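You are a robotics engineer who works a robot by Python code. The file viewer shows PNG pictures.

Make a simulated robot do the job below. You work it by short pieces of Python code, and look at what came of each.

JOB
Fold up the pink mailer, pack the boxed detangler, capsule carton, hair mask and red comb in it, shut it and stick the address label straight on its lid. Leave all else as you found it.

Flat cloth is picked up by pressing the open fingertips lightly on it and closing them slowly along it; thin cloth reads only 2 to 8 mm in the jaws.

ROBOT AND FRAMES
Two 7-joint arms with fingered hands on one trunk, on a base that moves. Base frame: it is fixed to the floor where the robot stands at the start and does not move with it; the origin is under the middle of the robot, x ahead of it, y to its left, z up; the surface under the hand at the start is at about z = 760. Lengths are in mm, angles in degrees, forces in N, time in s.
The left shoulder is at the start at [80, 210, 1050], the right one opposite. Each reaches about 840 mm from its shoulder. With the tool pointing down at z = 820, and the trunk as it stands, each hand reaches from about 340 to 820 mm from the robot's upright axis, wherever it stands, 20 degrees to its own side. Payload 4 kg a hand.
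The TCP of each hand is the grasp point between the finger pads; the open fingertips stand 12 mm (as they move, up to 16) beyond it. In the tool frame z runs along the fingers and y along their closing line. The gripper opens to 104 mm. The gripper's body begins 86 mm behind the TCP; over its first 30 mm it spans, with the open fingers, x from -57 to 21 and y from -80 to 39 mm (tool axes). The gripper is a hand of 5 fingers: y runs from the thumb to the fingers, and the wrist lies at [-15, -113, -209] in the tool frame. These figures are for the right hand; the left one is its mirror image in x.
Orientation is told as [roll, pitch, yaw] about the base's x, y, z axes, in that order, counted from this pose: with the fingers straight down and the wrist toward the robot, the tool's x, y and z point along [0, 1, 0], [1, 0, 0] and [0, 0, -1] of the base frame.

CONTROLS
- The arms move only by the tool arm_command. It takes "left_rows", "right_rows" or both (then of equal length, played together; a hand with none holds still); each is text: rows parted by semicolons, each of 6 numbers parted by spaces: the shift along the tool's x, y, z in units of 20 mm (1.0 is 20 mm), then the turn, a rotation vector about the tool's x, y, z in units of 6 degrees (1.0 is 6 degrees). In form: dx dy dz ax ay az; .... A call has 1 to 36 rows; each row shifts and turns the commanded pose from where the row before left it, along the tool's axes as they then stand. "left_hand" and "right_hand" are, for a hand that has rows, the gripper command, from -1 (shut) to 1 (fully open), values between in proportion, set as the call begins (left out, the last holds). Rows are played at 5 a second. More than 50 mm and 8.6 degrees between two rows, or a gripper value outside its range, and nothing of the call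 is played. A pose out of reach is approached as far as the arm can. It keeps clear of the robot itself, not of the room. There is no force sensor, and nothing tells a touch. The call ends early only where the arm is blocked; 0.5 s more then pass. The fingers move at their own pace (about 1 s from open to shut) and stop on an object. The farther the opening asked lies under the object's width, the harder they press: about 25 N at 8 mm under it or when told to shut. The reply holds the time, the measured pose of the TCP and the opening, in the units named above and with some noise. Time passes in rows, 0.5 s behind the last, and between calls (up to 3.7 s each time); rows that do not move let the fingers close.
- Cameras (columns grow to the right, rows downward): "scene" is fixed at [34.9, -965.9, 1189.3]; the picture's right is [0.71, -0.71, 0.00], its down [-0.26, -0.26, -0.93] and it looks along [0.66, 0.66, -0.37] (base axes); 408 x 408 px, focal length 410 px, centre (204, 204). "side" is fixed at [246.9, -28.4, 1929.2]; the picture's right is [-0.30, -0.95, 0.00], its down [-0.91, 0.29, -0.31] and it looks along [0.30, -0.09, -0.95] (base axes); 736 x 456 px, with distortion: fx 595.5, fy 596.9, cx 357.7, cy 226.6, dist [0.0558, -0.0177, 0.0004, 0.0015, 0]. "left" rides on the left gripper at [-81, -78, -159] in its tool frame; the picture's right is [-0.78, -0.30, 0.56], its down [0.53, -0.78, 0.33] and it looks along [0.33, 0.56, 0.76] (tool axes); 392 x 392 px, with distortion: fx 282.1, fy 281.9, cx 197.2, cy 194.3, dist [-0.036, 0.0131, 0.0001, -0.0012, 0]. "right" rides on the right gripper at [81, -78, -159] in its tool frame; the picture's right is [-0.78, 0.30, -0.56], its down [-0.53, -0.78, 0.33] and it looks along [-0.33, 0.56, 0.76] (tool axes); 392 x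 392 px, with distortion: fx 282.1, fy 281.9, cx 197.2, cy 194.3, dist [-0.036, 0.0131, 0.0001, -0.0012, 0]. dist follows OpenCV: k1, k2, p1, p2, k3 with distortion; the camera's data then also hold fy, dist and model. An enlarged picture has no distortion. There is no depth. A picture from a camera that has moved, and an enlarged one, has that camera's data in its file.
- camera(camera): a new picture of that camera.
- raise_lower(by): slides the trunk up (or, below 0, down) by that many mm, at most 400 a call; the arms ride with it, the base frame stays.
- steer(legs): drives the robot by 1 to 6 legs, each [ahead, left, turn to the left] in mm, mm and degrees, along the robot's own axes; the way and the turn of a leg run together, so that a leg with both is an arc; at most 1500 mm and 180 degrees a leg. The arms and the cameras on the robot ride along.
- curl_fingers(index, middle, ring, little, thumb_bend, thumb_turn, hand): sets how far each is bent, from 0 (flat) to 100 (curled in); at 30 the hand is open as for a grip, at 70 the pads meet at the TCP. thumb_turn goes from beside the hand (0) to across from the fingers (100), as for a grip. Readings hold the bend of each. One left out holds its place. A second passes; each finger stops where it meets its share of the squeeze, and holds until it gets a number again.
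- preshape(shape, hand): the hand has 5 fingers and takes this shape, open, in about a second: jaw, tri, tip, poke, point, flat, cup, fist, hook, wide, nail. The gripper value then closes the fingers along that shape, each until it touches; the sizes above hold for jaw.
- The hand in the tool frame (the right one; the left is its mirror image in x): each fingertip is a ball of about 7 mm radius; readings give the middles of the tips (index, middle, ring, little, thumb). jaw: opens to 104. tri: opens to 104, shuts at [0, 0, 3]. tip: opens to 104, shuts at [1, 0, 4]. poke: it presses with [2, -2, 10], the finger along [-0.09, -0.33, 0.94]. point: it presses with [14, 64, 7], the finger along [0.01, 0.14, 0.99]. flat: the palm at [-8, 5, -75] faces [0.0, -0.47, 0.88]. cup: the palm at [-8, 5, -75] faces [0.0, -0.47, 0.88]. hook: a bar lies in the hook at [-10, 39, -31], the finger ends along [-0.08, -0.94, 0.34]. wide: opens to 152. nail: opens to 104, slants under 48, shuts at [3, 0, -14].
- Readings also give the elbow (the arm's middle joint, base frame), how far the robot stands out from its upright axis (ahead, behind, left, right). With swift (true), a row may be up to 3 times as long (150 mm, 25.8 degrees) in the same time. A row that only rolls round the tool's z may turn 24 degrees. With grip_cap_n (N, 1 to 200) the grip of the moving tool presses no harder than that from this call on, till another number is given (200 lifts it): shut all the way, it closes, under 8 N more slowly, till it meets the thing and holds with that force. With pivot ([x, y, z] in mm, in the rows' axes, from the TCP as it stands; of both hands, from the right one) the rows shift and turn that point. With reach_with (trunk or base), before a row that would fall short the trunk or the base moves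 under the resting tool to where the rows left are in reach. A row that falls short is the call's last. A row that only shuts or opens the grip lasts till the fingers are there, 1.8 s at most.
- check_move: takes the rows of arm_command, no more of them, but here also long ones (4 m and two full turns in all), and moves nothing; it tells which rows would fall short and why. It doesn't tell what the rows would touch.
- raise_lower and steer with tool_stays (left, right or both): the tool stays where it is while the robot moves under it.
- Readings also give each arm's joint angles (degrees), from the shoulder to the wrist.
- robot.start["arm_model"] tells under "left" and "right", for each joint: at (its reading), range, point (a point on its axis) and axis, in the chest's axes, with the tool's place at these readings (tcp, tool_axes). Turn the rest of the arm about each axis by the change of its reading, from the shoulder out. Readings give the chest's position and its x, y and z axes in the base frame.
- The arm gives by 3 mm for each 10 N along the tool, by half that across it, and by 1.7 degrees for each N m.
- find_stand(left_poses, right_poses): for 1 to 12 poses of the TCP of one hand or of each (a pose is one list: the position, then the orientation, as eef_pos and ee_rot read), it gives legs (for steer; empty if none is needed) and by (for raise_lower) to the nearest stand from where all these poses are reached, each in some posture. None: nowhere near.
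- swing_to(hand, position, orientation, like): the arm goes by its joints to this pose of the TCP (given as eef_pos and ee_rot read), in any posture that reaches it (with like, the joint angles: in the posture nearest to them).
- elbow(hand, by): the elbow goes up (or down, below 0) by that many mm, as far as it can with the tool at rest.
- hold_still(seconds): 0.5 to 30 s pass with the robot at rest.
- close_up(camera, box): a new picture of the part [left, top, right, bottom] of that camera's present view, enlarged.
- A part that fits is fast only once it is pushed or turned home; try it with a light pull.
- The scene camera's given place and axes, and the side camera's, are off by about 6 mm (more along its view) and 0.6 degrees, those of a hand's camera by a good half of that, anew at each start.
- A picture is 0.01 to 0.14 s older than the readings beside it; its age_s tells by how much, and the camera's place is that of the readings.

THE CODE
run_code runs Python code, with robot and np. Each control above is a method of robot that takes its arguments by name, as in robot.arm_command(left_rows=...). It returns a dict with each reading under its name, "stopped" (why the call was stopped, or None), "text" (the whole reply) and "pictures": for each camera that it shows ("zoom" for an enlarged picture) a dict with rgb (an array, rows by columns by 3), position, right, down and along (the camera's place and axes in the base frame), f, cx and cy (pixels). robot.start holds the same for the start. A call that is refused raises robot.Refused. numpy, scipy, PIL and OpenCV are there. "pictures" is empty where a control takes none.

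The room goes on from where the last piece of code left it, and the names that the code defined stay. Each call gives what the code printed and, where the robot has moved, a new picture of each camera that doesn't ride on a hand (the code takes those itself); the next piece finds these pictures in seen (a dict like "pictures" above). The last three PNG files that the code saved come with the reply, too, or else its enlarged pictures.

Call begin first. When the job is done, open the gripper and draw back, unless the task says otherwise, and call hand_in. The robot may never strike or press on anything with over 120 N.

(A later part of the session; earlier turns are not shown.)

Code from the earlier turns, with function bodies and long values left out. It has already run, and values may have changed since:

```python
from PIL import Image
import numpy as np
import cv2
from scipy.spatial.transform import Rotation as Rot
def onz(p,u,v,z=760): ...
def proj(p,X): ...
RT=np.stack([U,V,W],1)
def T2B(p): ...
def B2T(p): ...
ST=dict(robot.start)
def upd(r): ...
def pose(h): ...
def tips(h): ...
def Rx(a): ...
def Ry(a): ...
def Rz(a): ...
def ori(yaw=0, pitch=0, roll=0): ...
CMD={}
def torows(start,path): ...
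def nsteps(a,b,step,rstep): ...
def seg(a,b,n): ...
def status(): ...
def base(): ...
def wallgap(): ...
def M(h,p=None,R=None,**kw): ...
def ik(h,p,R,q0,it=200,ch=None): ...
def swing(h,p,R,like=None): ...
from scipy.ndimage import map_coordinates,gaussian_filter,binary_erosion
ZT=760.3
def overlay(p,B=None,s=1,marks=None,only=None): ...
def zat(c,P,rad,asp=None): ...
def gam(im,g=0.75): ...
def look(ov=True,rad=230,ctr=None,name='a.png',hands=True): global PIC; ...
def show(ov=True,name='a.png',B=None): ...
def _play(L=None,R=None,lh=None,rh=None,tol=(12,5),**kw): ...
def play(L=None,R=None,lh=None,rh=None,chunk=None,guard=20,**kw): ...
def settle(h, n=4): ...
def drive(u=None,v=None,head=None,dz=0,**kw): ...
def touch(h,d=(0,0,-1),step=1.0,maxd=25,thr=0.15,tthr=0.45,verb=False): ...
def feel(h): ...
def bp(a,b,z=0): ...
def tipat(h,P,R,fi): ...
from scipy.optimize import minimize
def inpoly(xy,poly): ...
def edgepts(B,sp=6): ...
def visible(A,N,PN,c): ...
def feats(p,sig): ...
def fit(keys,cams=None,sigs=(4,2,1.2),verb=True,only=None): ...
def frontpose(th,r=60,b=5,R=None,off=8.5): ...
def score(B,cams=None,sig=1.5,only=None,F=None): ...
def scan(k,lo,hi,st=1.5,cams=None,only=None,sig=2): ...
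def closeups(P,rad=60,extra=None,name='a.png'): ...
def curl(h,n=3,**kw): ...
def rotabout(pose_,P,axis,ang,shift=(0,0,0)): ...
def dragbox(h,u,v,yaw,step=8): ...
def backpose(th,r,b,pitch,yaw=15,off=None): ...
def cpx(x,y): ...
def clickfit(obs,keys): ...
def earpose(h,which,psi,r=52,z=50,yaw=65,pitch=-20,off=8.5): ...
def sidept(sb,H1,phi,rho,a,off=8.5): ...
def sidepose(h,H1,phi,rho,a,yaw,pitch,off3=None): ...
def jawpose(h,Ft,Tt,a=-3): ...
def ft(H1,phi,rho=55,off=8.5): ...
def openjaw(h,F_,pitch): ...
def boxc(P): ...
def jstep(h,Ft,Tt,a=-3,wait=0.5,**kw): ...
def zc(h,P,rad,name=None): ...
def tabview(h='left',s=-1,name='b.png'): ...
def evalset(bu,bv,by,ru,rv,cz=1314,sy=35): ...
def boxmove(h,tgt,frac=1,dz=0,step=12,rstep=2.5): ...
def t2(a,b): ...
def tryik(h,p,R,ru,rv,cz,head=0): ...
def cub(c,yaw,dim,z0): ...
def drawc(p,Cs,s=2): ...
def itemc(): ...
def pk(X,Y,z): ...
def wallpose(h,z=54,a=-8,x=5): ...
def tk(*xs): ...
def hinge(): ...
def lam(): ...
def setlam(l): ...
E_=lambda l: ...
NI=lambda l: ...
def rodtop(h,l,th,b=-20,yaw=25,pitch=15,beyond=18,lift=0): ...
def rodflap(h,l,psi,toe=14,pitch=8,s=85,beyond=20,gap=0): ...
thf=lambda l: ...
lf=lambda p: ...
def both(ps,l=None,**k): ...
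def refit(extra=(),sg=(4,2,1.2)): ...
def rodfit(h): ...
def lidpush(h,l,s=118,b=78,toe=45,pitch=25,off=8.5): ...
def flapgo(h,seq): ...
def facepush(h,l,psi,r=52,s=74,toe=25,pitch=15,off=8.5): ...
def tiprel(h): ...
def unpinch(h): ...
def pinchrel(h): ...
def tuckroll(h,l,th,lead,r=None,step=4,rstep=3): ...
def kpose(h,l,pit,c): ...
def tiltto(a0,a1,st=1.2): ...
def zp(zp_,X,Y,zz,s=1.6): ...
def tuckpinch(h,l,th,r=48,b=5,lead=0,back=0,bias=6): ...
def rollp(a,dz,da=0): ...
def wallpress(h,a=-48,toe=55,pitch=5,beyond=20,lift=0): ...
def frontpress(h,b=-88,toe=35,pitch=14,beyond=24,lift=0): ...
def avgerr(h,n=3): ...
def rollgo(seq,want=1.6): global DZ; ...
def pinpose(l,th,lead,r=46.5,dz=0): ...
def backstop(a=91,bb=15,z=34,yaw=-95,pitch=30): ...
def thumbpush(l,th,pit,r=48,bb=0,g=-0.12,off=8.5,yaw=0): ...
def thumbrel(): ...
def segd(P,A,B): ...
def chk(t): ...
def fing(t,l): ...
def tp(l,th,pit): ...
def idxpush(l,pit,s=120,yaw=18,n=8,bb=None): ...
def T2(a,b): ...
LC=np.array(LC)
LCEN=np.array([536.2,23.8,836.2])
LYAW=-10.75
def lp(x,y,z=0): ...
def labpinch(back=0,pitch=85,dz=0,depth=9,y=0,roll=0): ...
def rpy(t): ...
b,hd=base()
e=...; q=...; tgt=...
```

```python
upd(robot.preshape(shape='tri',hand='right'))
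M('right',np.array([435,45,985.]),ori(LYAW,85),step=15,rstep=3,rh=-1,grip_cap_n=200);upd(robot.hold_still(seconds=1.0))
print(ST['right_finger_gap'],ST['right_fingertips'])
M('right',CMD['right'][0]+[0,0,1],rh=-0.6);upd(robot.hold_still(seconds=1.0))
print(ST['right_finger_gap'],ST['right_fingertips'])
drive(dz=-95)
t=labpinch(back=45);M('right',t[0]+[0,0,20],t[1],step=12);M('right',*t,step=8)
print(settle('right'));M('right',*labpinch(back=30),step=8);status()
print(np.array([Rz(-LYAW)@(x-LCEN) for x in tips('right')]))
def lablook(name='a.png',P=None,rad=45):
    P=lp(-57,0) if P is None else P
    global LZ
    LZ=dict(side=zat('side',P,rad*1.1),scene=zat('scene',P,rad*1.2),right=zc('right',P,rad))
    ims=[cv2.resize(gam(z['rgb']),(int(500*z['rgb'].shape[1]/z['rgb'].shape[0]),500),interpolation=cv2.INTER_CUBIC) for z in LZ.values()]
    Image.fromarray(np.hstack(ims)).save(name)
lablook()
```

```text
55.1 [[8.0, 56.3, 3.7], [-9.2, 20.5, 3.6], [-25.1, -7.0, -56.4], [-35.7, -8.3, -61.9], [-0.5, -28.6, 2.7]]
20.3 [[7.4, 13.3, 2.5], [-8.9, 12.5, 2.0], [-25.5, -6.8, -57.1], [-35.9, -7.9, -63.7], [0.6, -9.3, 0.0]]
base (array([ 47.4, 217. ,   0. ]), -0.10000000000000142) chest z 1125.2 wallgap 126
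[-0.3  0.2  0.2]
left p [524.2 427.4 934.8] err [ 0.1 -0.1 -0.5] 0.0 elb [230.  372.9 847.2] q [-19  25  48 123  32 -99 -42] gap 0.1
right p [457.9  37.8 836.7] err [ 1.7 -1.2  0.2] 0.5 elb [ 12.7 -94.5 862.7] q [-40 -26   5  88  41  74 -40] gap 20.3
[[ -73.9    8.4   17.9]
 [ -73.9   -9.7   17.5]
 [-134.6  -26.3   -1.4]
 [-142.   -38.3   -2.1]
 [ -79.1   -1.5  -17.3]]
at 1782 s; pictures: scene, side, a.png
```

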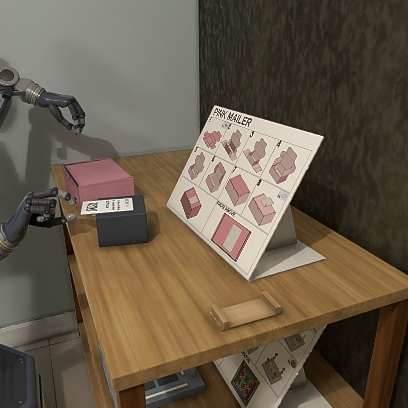

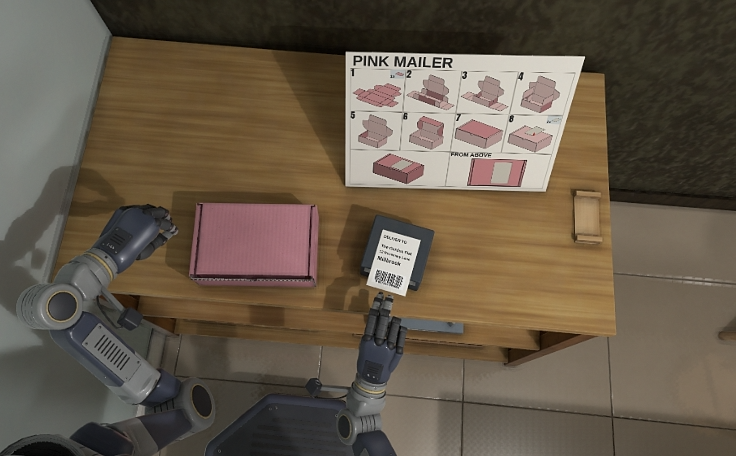

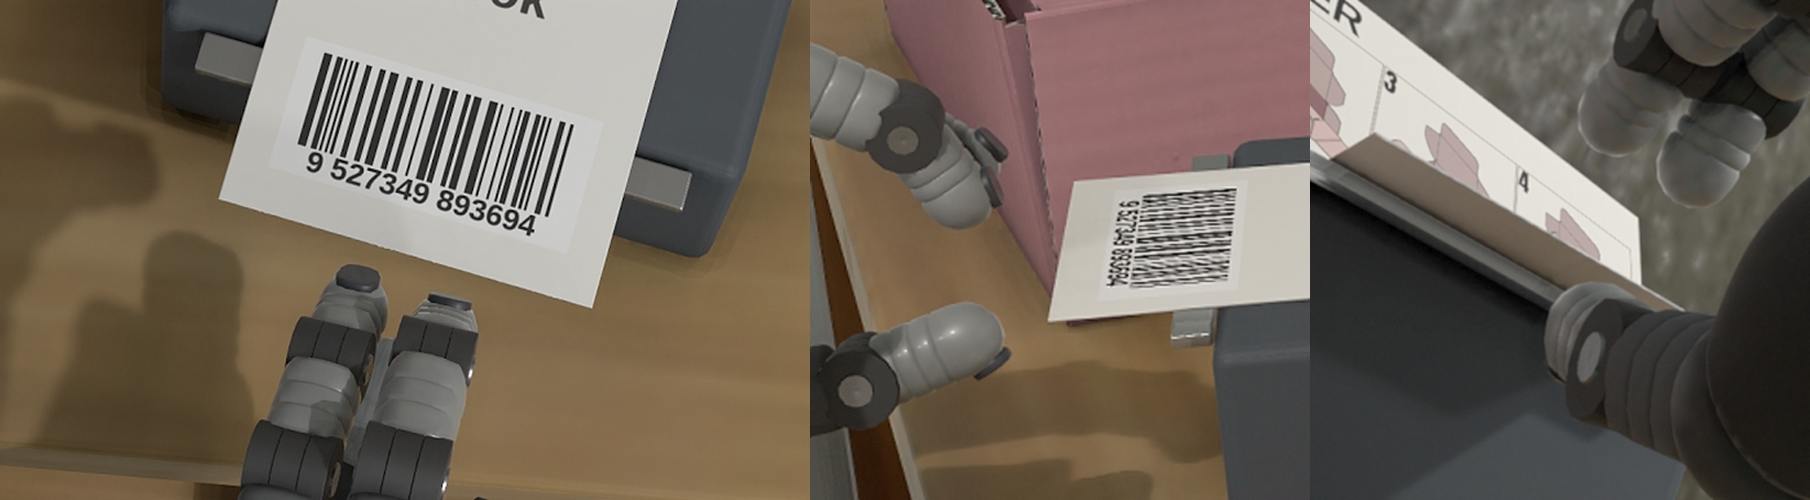

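```python
def labov(name='a.png',LCs=None,H=500):
    ims=[]
    for k,z in LZ.items():
        s=H/z['rgb'].shape[0];im=cv2.resize(gam(z['rgb']),(int(z['rgb'].shape[1]*s),H),interpolation=cv2.INTER_CUBIC).copy()
        for i in (0,1,4):
            X=T2B(tips('right')[i]);px=(proj(z,X)[0]+.5)*s-.5;r=z['f']*7/((X-z['position'])@z['along'])*s
            cv2.circle(im,(int(px[0]),int(px[1])),int(r),(0,255,255),1,cv2.LINE_AA)
        C=LC if LCs is None else LCs
        px=(proj(z,np.array([T2B(c) for c in C]))+.5)*s-.5
        cv2.polylines(im,[(px*16).astype(np.int32)],True,(255,255,0),1,cv2.LINE_AA,4)
        ims.append(im)
    Image.fromarray(np.hstack(ims)).save(name)
labov()
```

```text
at 1782 s; pictures: a.png
```

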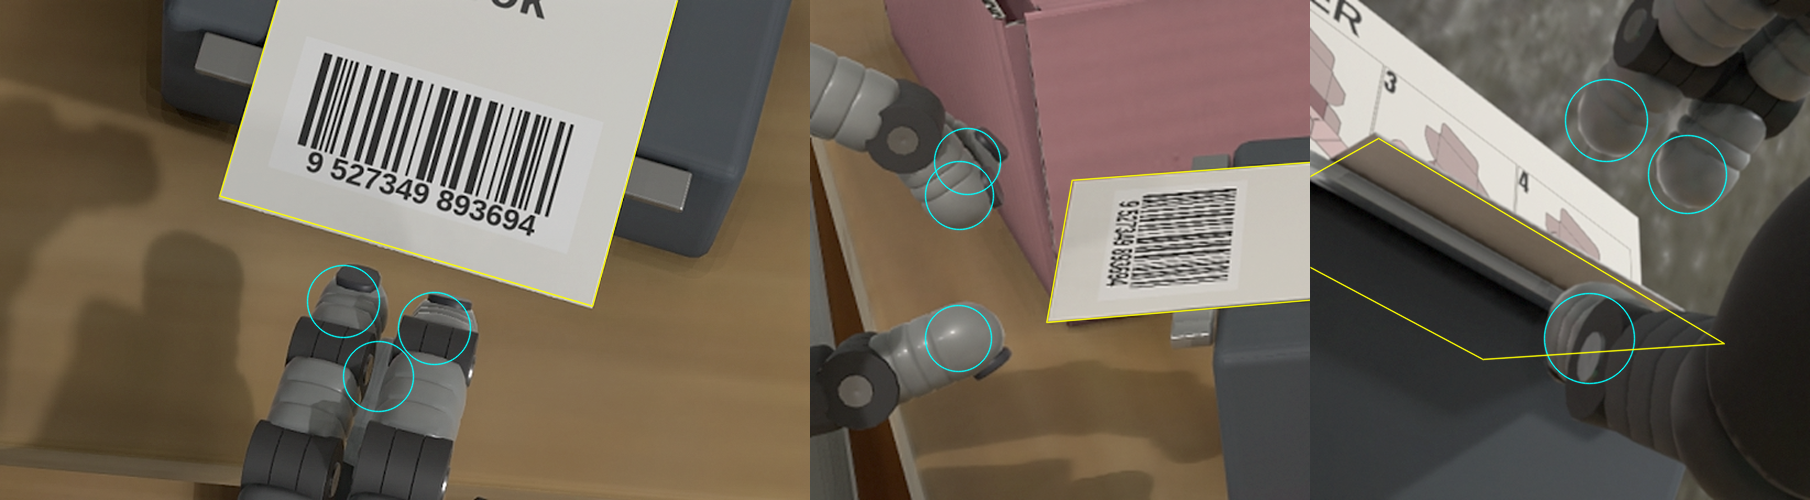

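```python
M('right',CMD['right'][0]+Rz(LYAW)@[29.5,0.8,0],step=4)
M('right',CMD['right'][0]+[0,0,0.01],rh=-0.86);upd(robot.hold_still(seconds=1.5))
print(ST['right_finger_gap'],ST['right_fingertips'],feel('right'))
print(np.array([Rz(-LYAW)@(x-LCEN) for x in tips('right')])[[0,1,4]])
lablook();labov()
```

```text
6.4 [[7.7, 10.1, 4.0], [-8.5, 11.0, 4.0], [-25.0, -7.0, -56.0], [-35.9, -7.7, -62.6], [0.3, -10.6, 3.3]] right dp [ 0.2 -0.2 -0.6] drot [-0.04, 0.01, 0.35]
[[-47.    8.4   9.4]
 [-46.8  -7.8  10.3]
 [-49.4   0.9 -11.1]]
at 1787 s; pictures: scene, side, a.png
```

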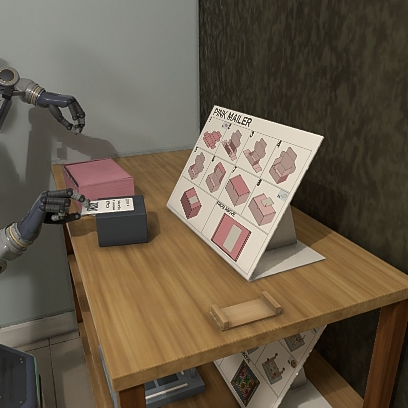

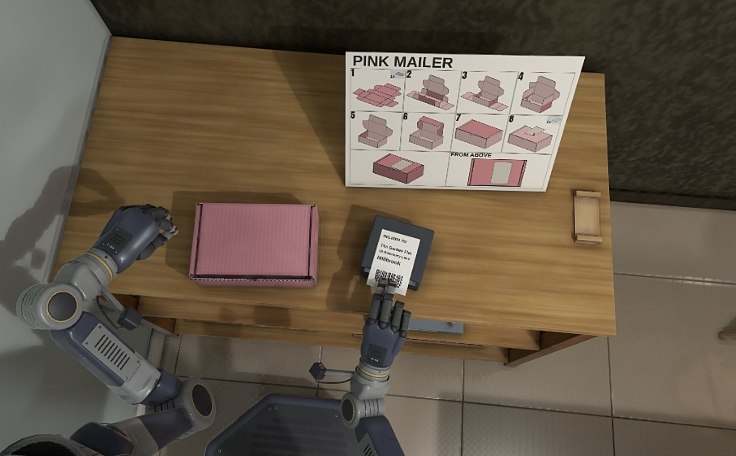

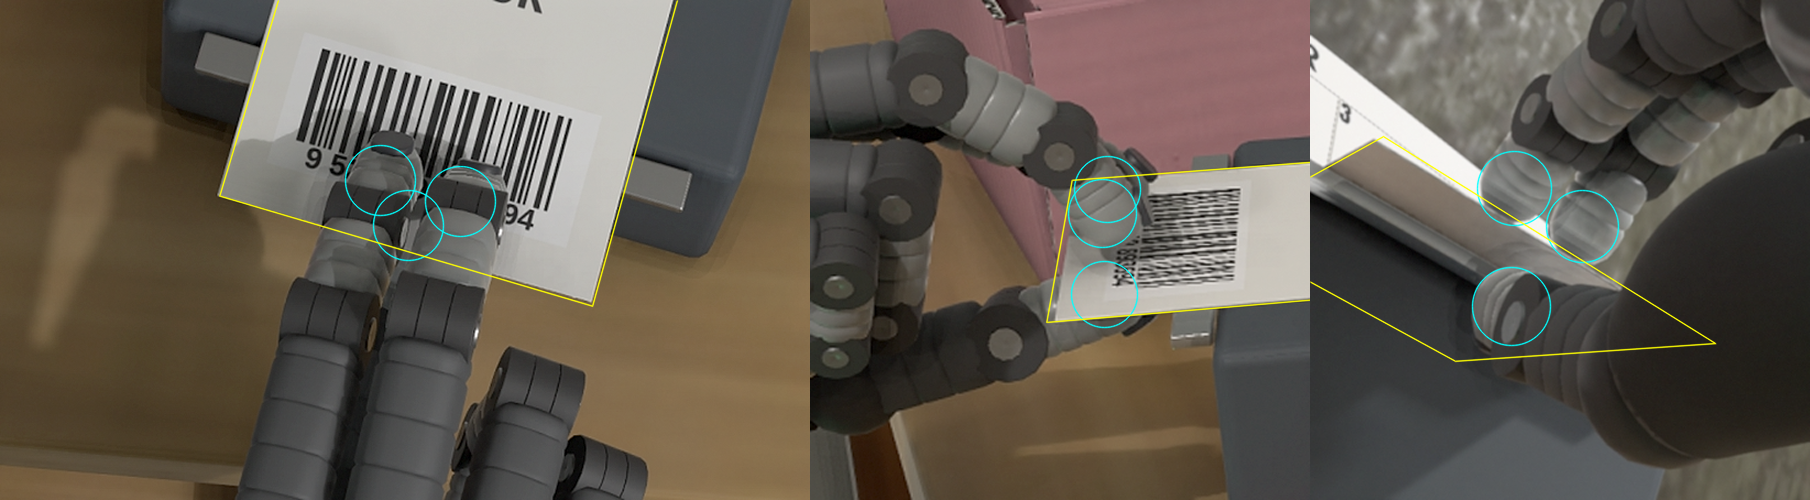

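```python
M('right',CMD['right'][0]+[0,0,0.6],rh=-1,grip_cap_n=12);upd(robot.hold_still(seconds=2.0))
print(ST['right_finger_gap'],ST['right_fingertips'],feel('right'))
lablook(P=lp(-10,0),rad=75);labov('b.png')
M('right',CMD['right'][0]+[0,0,14],step=2)
print(ST['right_finger_gap'],ST['right_fingertips'],feel('right'))
lablook(P=lp(-10,0,10),rad=75);labov()
```

```text
0.0 [[7.5, 6.0, 3.8], [-9.3, 5.9, 2.7], [-25.4, -4.3, -65.1], [-36.9, -5.0, -69.7], [0.4, -4.4, 1.4]] right dp [ 0.1 -0.1 -1.1] drot [-0.06, -0.19, 0.35]
0.0 [[7.5, 6.0, 3.8], [-9.3, 5.9, 2.7], [-25.4, -4.3, -65.1], [-36.9, -5.0, -69.7], [0.4, -4.4, 1.4]] right dp [ 0.5 -0.   0.2] drot [-0.08, -0.19, 0.45]
at 1792 s; pictures: scene, side, b.png, a.png
```

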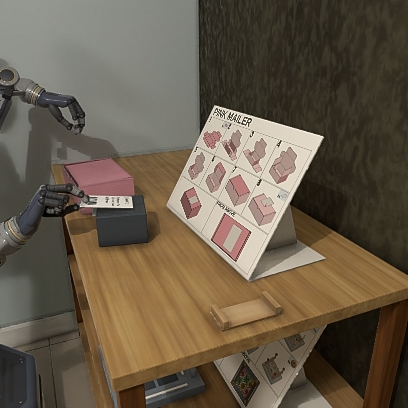

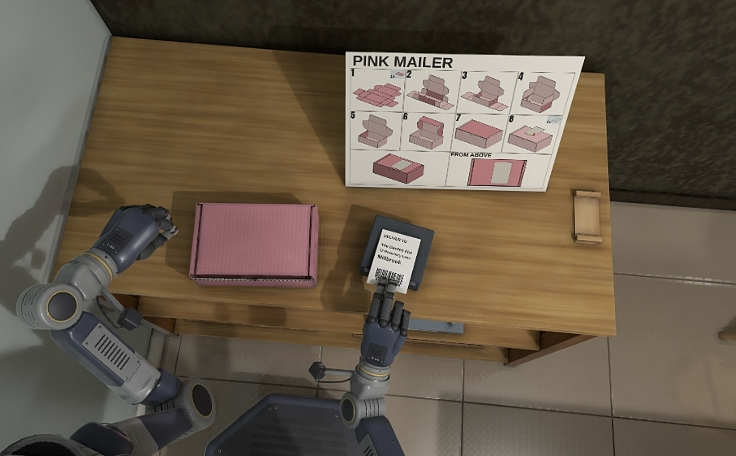

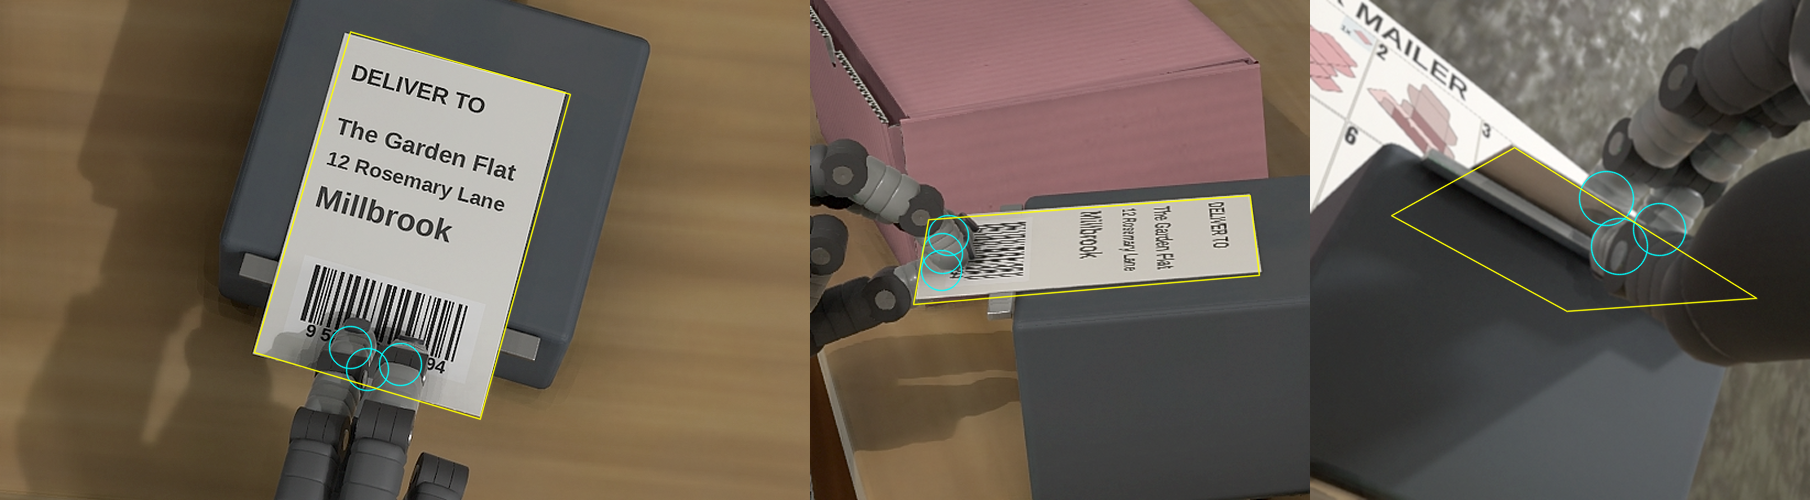

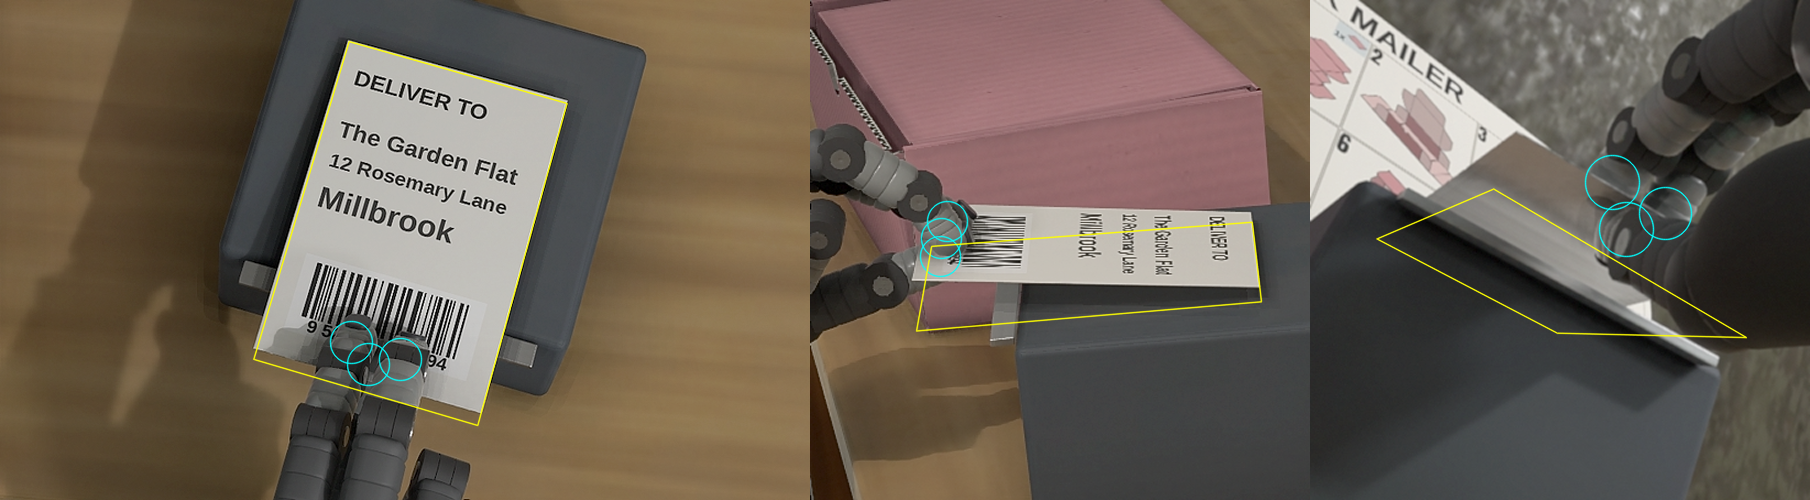

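```python
M('right',CMD['right'][0]+[0,0,55],step=6)
LQ=np.array([[57.1,38,0],[57.1,-38,0],[-57.1,-38,0],[-57.1,38,0]])
def labcorn(c,R): return c+LQ@R.T
def labfit(c,R,cams=('side','scene'),skip=True,sigs=(5,2.5,1.2),flat=False):
    pts=[];nrm=[]
    for i in range(4):
        A,B_=LQ[i],LQ[(i+1)%4];n=(A+B_)/2;n=n/np.linalg.norm(n)
        for f in np.linspace(0.04,0.96,24):
            x=A+(B_-A)*f
            if skip and i==2 and abs(x[1])<22: continue
            pts.append(x);nrm.append(n)
    pts=np.array(pts);nrm=np.array(nrm)
    for sig in sigs:
        W={k:cv2.GaussianBlur(np.asarray(LZ[k]['rgb']).astype(np.float32).min(2),(0,0),sig) for k in cams}
        def cost(x):
            R2=Rot.from_rotvec(np.radians(x[3:])).as_matrix()@R;c2=c+x[:3];s=0
            for k in cams:
                a=proj(LZ[k],(c2+pts@R2.T)@RT.T);t=proj(LZ[k],(c2+(pts+nrm)@R2.T)@RT.T)-a
                t/=np.linalg.norm(t,axis=1,keepdims=True);g=lambda q:map_coordinates(W[k],[q[:,1],q[:,0]],order=1)
                s+=np.tanh((g(a-t*sig)-g(a+t*sig))/60).sum()
            return -s
        r=minimize(cost,np.zeros(6),method='Nelder-Mead',options=dict(initial_simplex=np.vstack([np.zeros(6),np.eye(6)*sig*0.5]),maxfev=900,xatol=0.02,fatol=0.02))
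        R=Rot.from_rotvec(np.radians(r.x[3:])).as_matrix()@R;c=c+r.x[:3]
    return c,R,-r.fun
def ypr(R): return np.round(Rot.from_matrix(R).as_euler('ZYX',degrees=True),2).tolist()
p,R=pose('right');Rl0=Rz(LYAW)@Ry(6);c0=p+R@[0,0.8,3]+Rl0@[48.5,0,0]
lablook(P=c0,rad=80)
c,Rl_,sc=labfit(c0,Rl0);print(c,ypr(Rl_),sc);labov(LCs=labcorn(c,Rl_))
LT=(R.T@(c-p),R.T@Rl_);print(LT[0],np.round(LT[1],3))
```

```text
[535.3  24.3 902.1] [-10.72, 6.67, -0.92] 124.5765380859375
[-0.5 -0.2 50.9] [[-0.  1.  0.]
 [-0. -0.  1.]
 [ 1.  0.  0.]]
at 1794 s; pictures: scene, side, a.png
```

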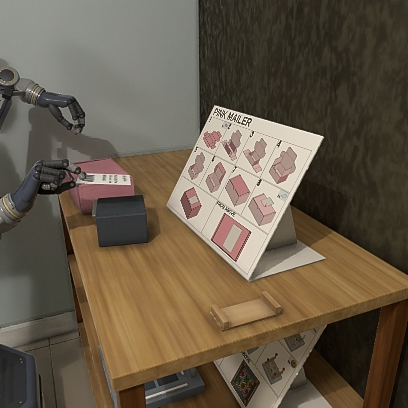

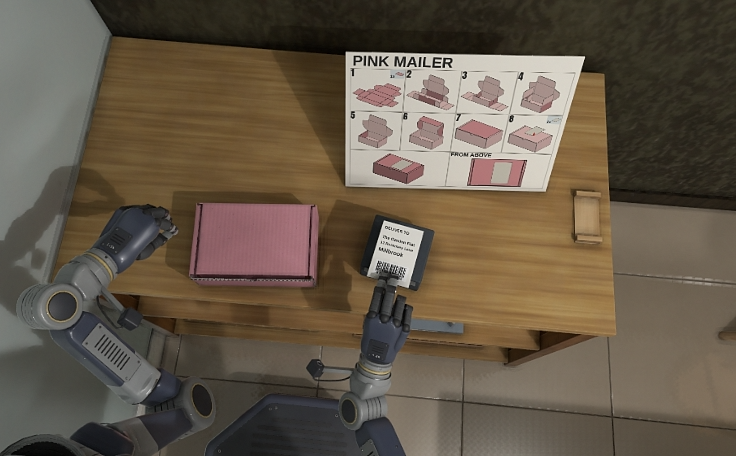

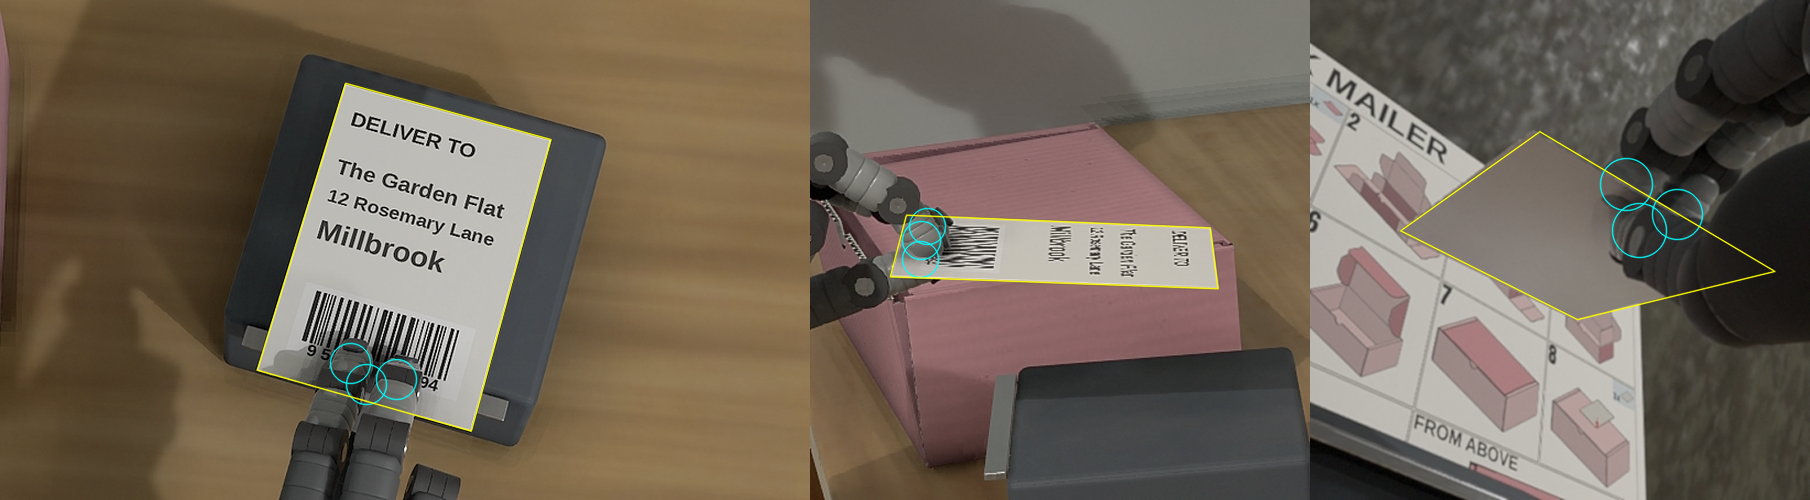

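```python
look(False,ctr=bp(0,0,70),rad=150);fit(['u','v','yaw','lid','B','F'],sigs=(2,1.2));print(lam())
zb=zat('side',bp(0,0,80),95);S=2.0
im=cv2.resize(gam(zb['rgb']),None,fx=S,fy=S,interpolation=cv2.INTER_CUBIC).copy()
Image.fromarray(im).save('b.png');show(True)
```

```text
{'u': 551.9, 'v': 295.7, 'yaw': 5.0, 'lid': 93.0, 'B': 89.9, 'F': 87.4} score 1008
-2.8698958326969546
at 1794 s; pictures: b.png, a.png
```

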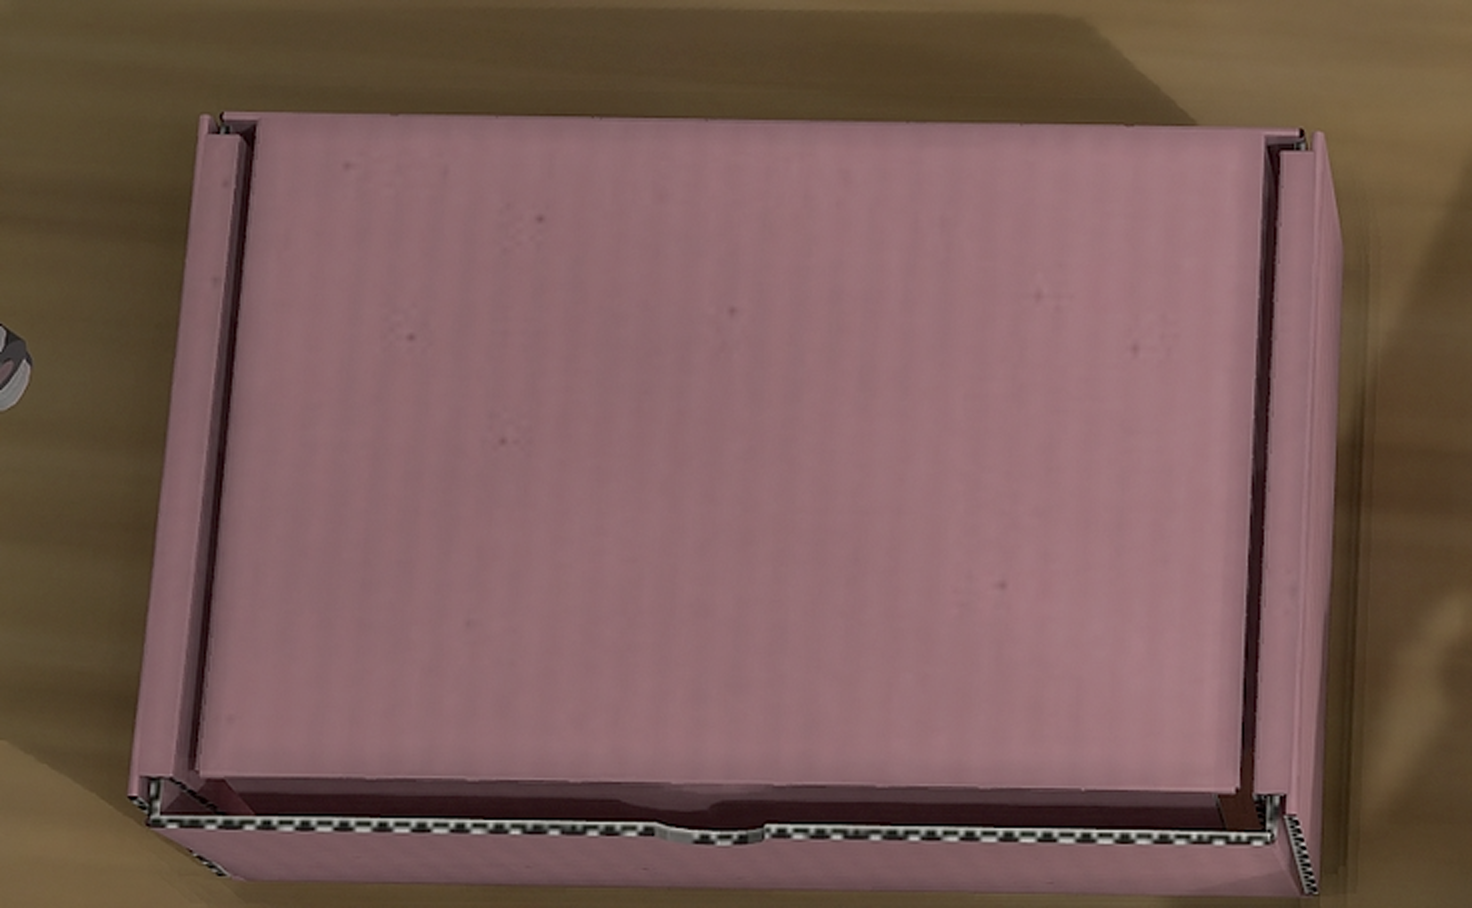

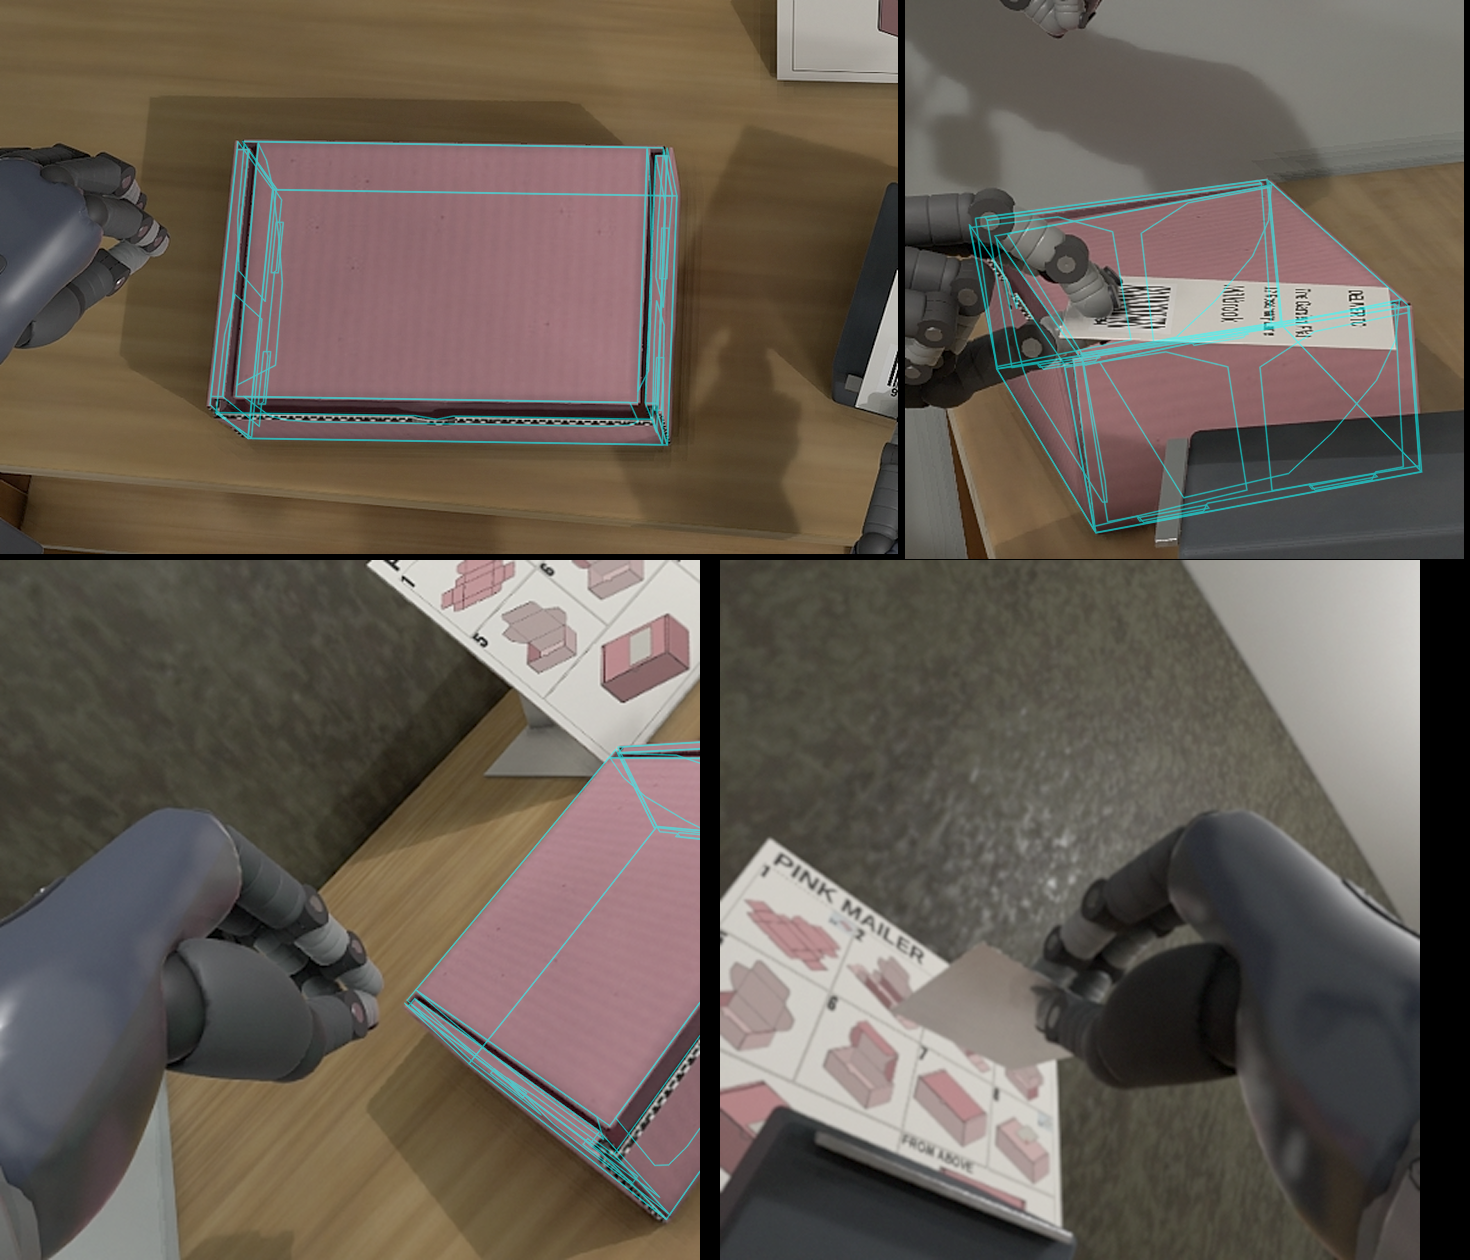

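```python
LID=np.array([B2T(onz(zb,(x+.5)/S-.5,(y+.5)/S-.5,ZT+zz)) for x,y,zz in [(259,114,81),(1265,127,81),(1238,793,77),(199,774,77)]])
print(np.array([boxc(x) for x in LID]))
ya=[np.degrees(np.arctan2(*(LID[0]-LID[3])[[1,0]])),np.degrees(np.arctan2(*(LID[1]-LID[2])[[1,0]])),np.degrees(np.arctan2(*(LID[0]-LID[1])[[1,0]]))-90,np.degrees(np.arctan2(*(LID[3]-LID[2])[[1,0]]))-90]
print(np.round(ya,2).tolist());LIDYAW=float(np.mean(ya));HM=(LID[0]+LID[1])/2
def lidp(a,b,z): return np.array([HM[0],HM[1],ZT])+Rz(LIDYAW)@np.array([a-73,b,z],float)
def lidc(P): return Rz(-LIDYAW)@(np.array(P)-np.array([HM[0],HM[1],ZT]))+[73,0,0]
def labplace(h,tilt=16,da=0,db=0,dyaw=0):
    Rl=Rz(LIDYAW+dyaw)@Ry(tilt);far=lidp(57.8+da,-20+db,80.6+h);c=far-Rl@[57.1,0,0]
    R=Rl@LT[1].T;return (c-R@LT[0],R)
t=labplace(45)
P=seg(CMD['right'],t,nsteps(CMD['right'],t,15,2))
print(robot.check_move(right_rows=torows(CMD['right'],P))['text'][:300])
play(R=P);print(settle('right'));M('right',*labplace(12),step=5);status()
def labmeas(name='a.png',rad=85):
    global LT
    p,R=pose('right');c0=p+R@LT[0];R0_=R@LT[1]
    lablook(P=c0,rad=rad);c,Rl_,sc=labfit(c0,R0_,sigs=(3,1.2));labov(name,LCs=labcorn(c,Rl_))
    print('score %.0f'%sc,'ypr rel',ypr(Rz(-LIDYAW)@Rl_),'corners',np.array([lidc(x) for x in labcorn(c,Rl_)]).tolist().__repr__() if 0 else np.array([lidc(x) for x in labcorn(c,Rl_)]))
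    return c,Rl_
c,Rl_=labmeas()
```

```text
[[  72.6  104.3   81. ]
 [  73.1 -106.1   81. ]
 [ -68.7 -106.1   77. ]
 [ -68.1  103.8   77. ]]
[5.18, 4.97, 5.12, 4.82]
every row is in reach
right fingertips at the last pose, as now bent (base frame): [[579.0, 60.0, 920.0], [573.0, 44.0, 920.0], [503.0, 49.0, 926.0], [495.0, 39.0, 927.0], [573.0, 54.0, 910.0]]
[ 0.2 -0.8  0.5]
left p [524.9 426.6 934.4] err [ 0.9 -0.8 -0.9] 0.0 elb [231.7 371.7 843.6] q [-18  25  48 123  32 -99 -42] gap 0.1
right p [508.7 271.3 882.3] err [1.3 0.2 0.9] 0.2 elb [114.2 -15.9 823.4] q [-42  -1 -15  87  60  58 -69] gap 0.0
score 90 ypr rel [0.01, 15.98, 0.49] corners [[ 56.9  18.2  93.1]
 [ 56.8 -57.8  92.5]
 [-53.  -57.9 123.9]
 [-52.8  18.1 124.6]]
at 1803 s; pictures: scene, side, a.png
```

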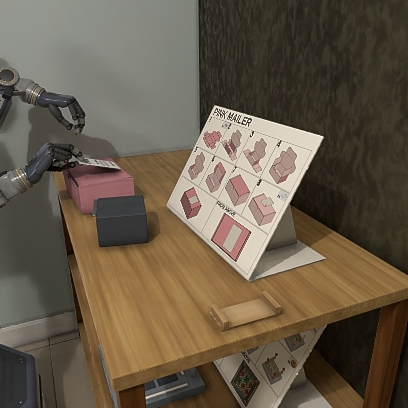

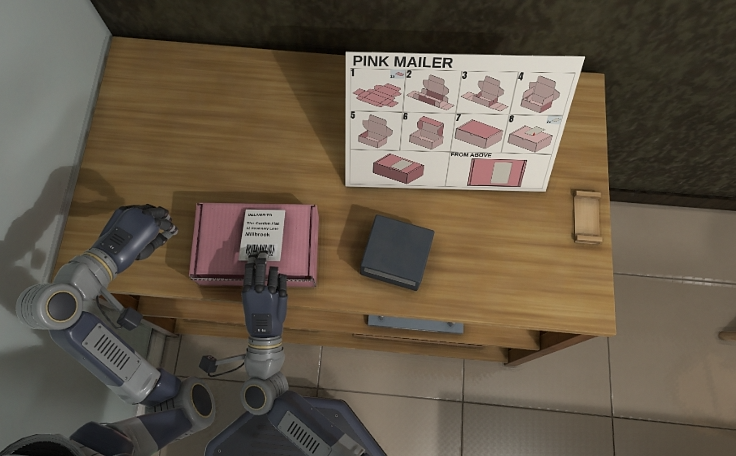

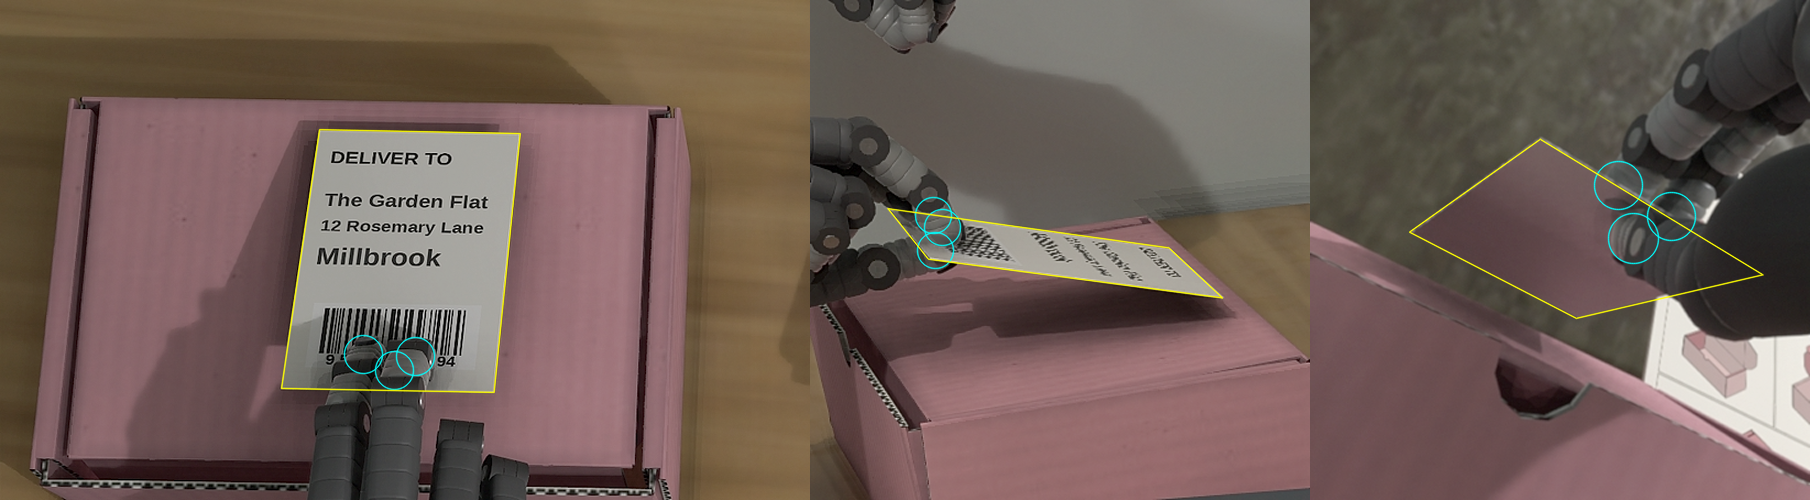

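```python
status()
```

```text
left p [524.9 426.6 934.4] err [ 0.9 -0.8 -0.9] 0.0 elb [231.7 371.7 843.6] q [-18  25  48 123  32 -99 -42] gap 0.1
right p [508.7 271.3 882.3] err [1.3 0.2 0.9] 0.2 elb [114.2 -15.9 823.4] q [-42  -1 -15  87  60  58 -69] gap 0.0
at 1803 s; pictures: none, as the robot has not moved
```

```python
c,Rl=labmeas('a.png')
print(CMD['right'][0],labplace(12)[0],HM,LIDYAW)
print(ST['right_fingertips'],ST['left_fingertips'])
r=robot.camera(camera='side');Image.fromarray(r['pictures']['side']['rgb']).resize((1104,684)).save('b.png')
r=robot.camera(camera='scene');Image.fromarray(r['pictures']['scene']['rgb']).resize((816,816)).save('c.png')
```

```text
score 90 ypr rel [0.01, 15.97, 0.49] corners [[ 56.9  18.2  93.1]
 [ 56.8 -57.8  92.5]
 [-53.  -57.9 123.9]
 [-52.9  18.1 124.6]]
[507.4 271.1 881.4] [507.4 271.1 881.4] [624.6 301.1 841.3] 5.023623725720941
[[8.7, 6.0, 2.9], [-10.2, 6.2, 2.3], [-25.3, -4.1, -65.2], [-36.9, -5.0, -69.7], [-1.3, -5.2, 2.9]] [[-6.1, 5.6, 3.9], [10.7, 3.6, 3.7], [26.5, 3.0, 0.2], [42.9, 5.7, -12.2], [1.4, -5.1, 2.6]]
at 1803 s; pictures: a.png, b.png, c.png
```

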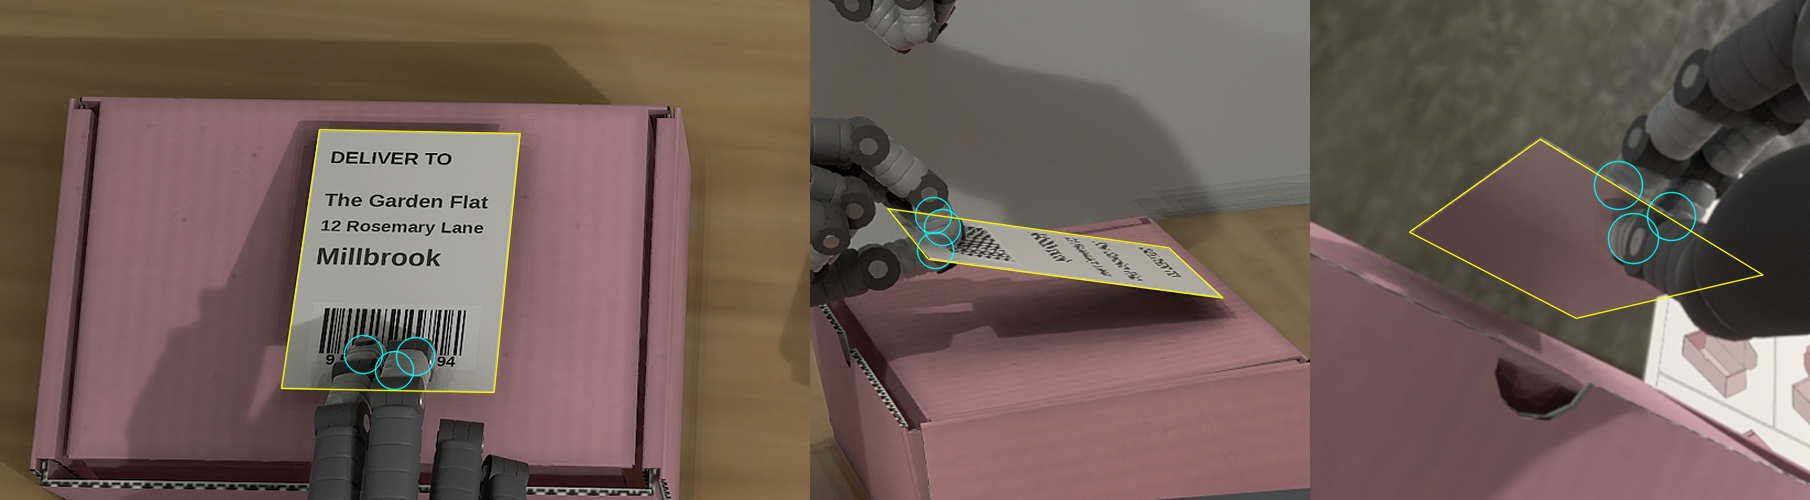

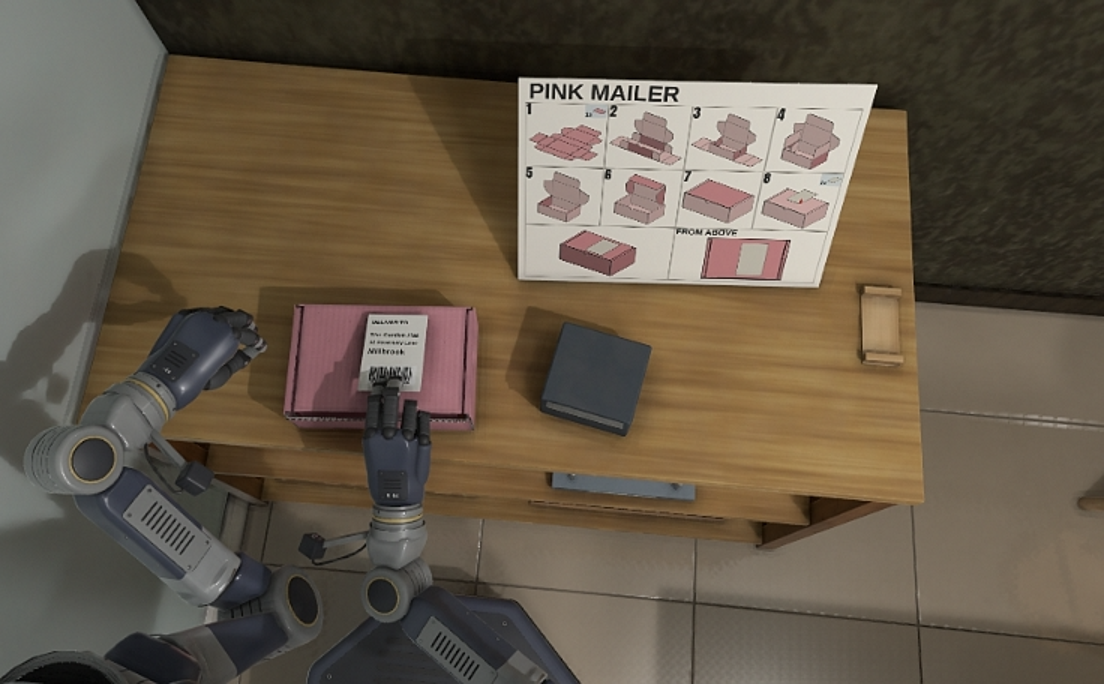

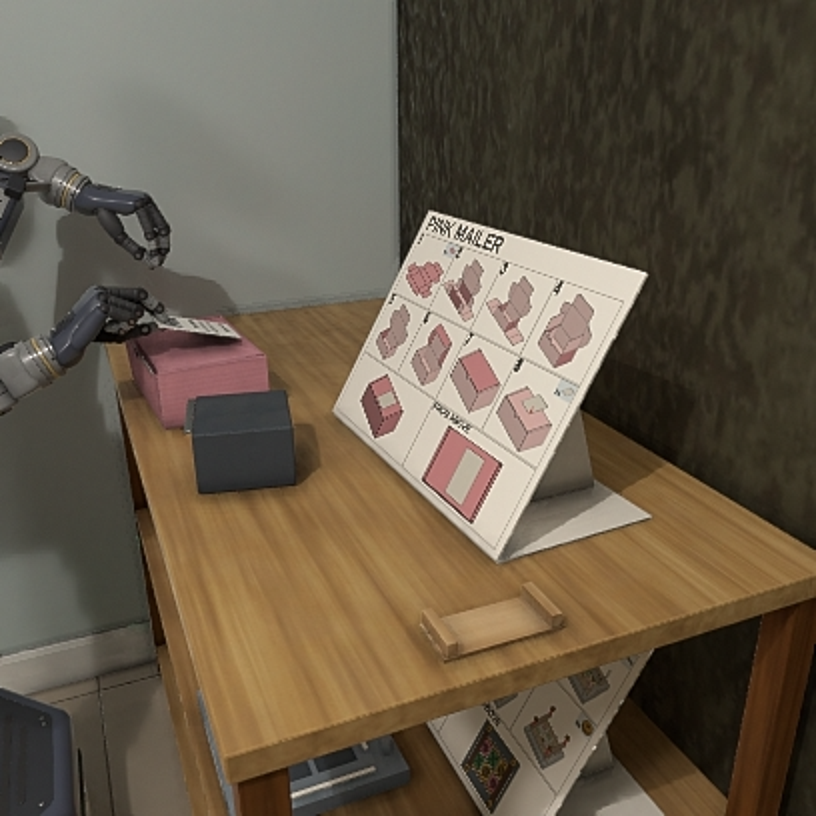

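```python
r=robot.preshape(shape='poke',hand='left');upd(r)
print(ST['left_fingertips'])
for yaw,pitch in [(-40,10),(-50,15),(-60,15),(-70,15),(-50,25),(-60,25)]:
    R=ori(yaw,pitch);p,_=tipat('left',lidp(46,-20,92),R,0)
    print(yaw,pitch,p,tryik('left',p,R,47,217,1125))
print(wallgap())
```

```text
[[-0.8, 7.3, 5.0], [8.5, -4.1, -44.9], [24.3, -7.0, -52.6], [37.7, -8.3, -57.2], [-11.6, 0.1, -39.5]]
-40 10 [593.8 284.6 856. ] ([18, 33, -32, 95, 34, -78, -16], np.float64(0.0))
-50 15 [594.7 285.7 855.2] ([21, 33, -30, 92, 46, -75, -31], np.float64(0.0))
-60 15 [596.  286.4 855.2] ([20, 36, -28, 86, 55, -79, -42], np.float64(0.0))
-70 15 [597.3 286.9 855.2] ([19, 41, -27, 78, 62, -84, -53], np.float64(0.1))
-50 25 [594.4 286.  853.7] ([26, 26, -31, 94, 53, -67, -40], np.float64(0.1))
-60 25 [595.8 286.8 853.7] ([25, 31, -28, 86, 63, -73, -51], np.float64(0.1))
127.18842146750228
at 1804 s; pictures: scene, side
```

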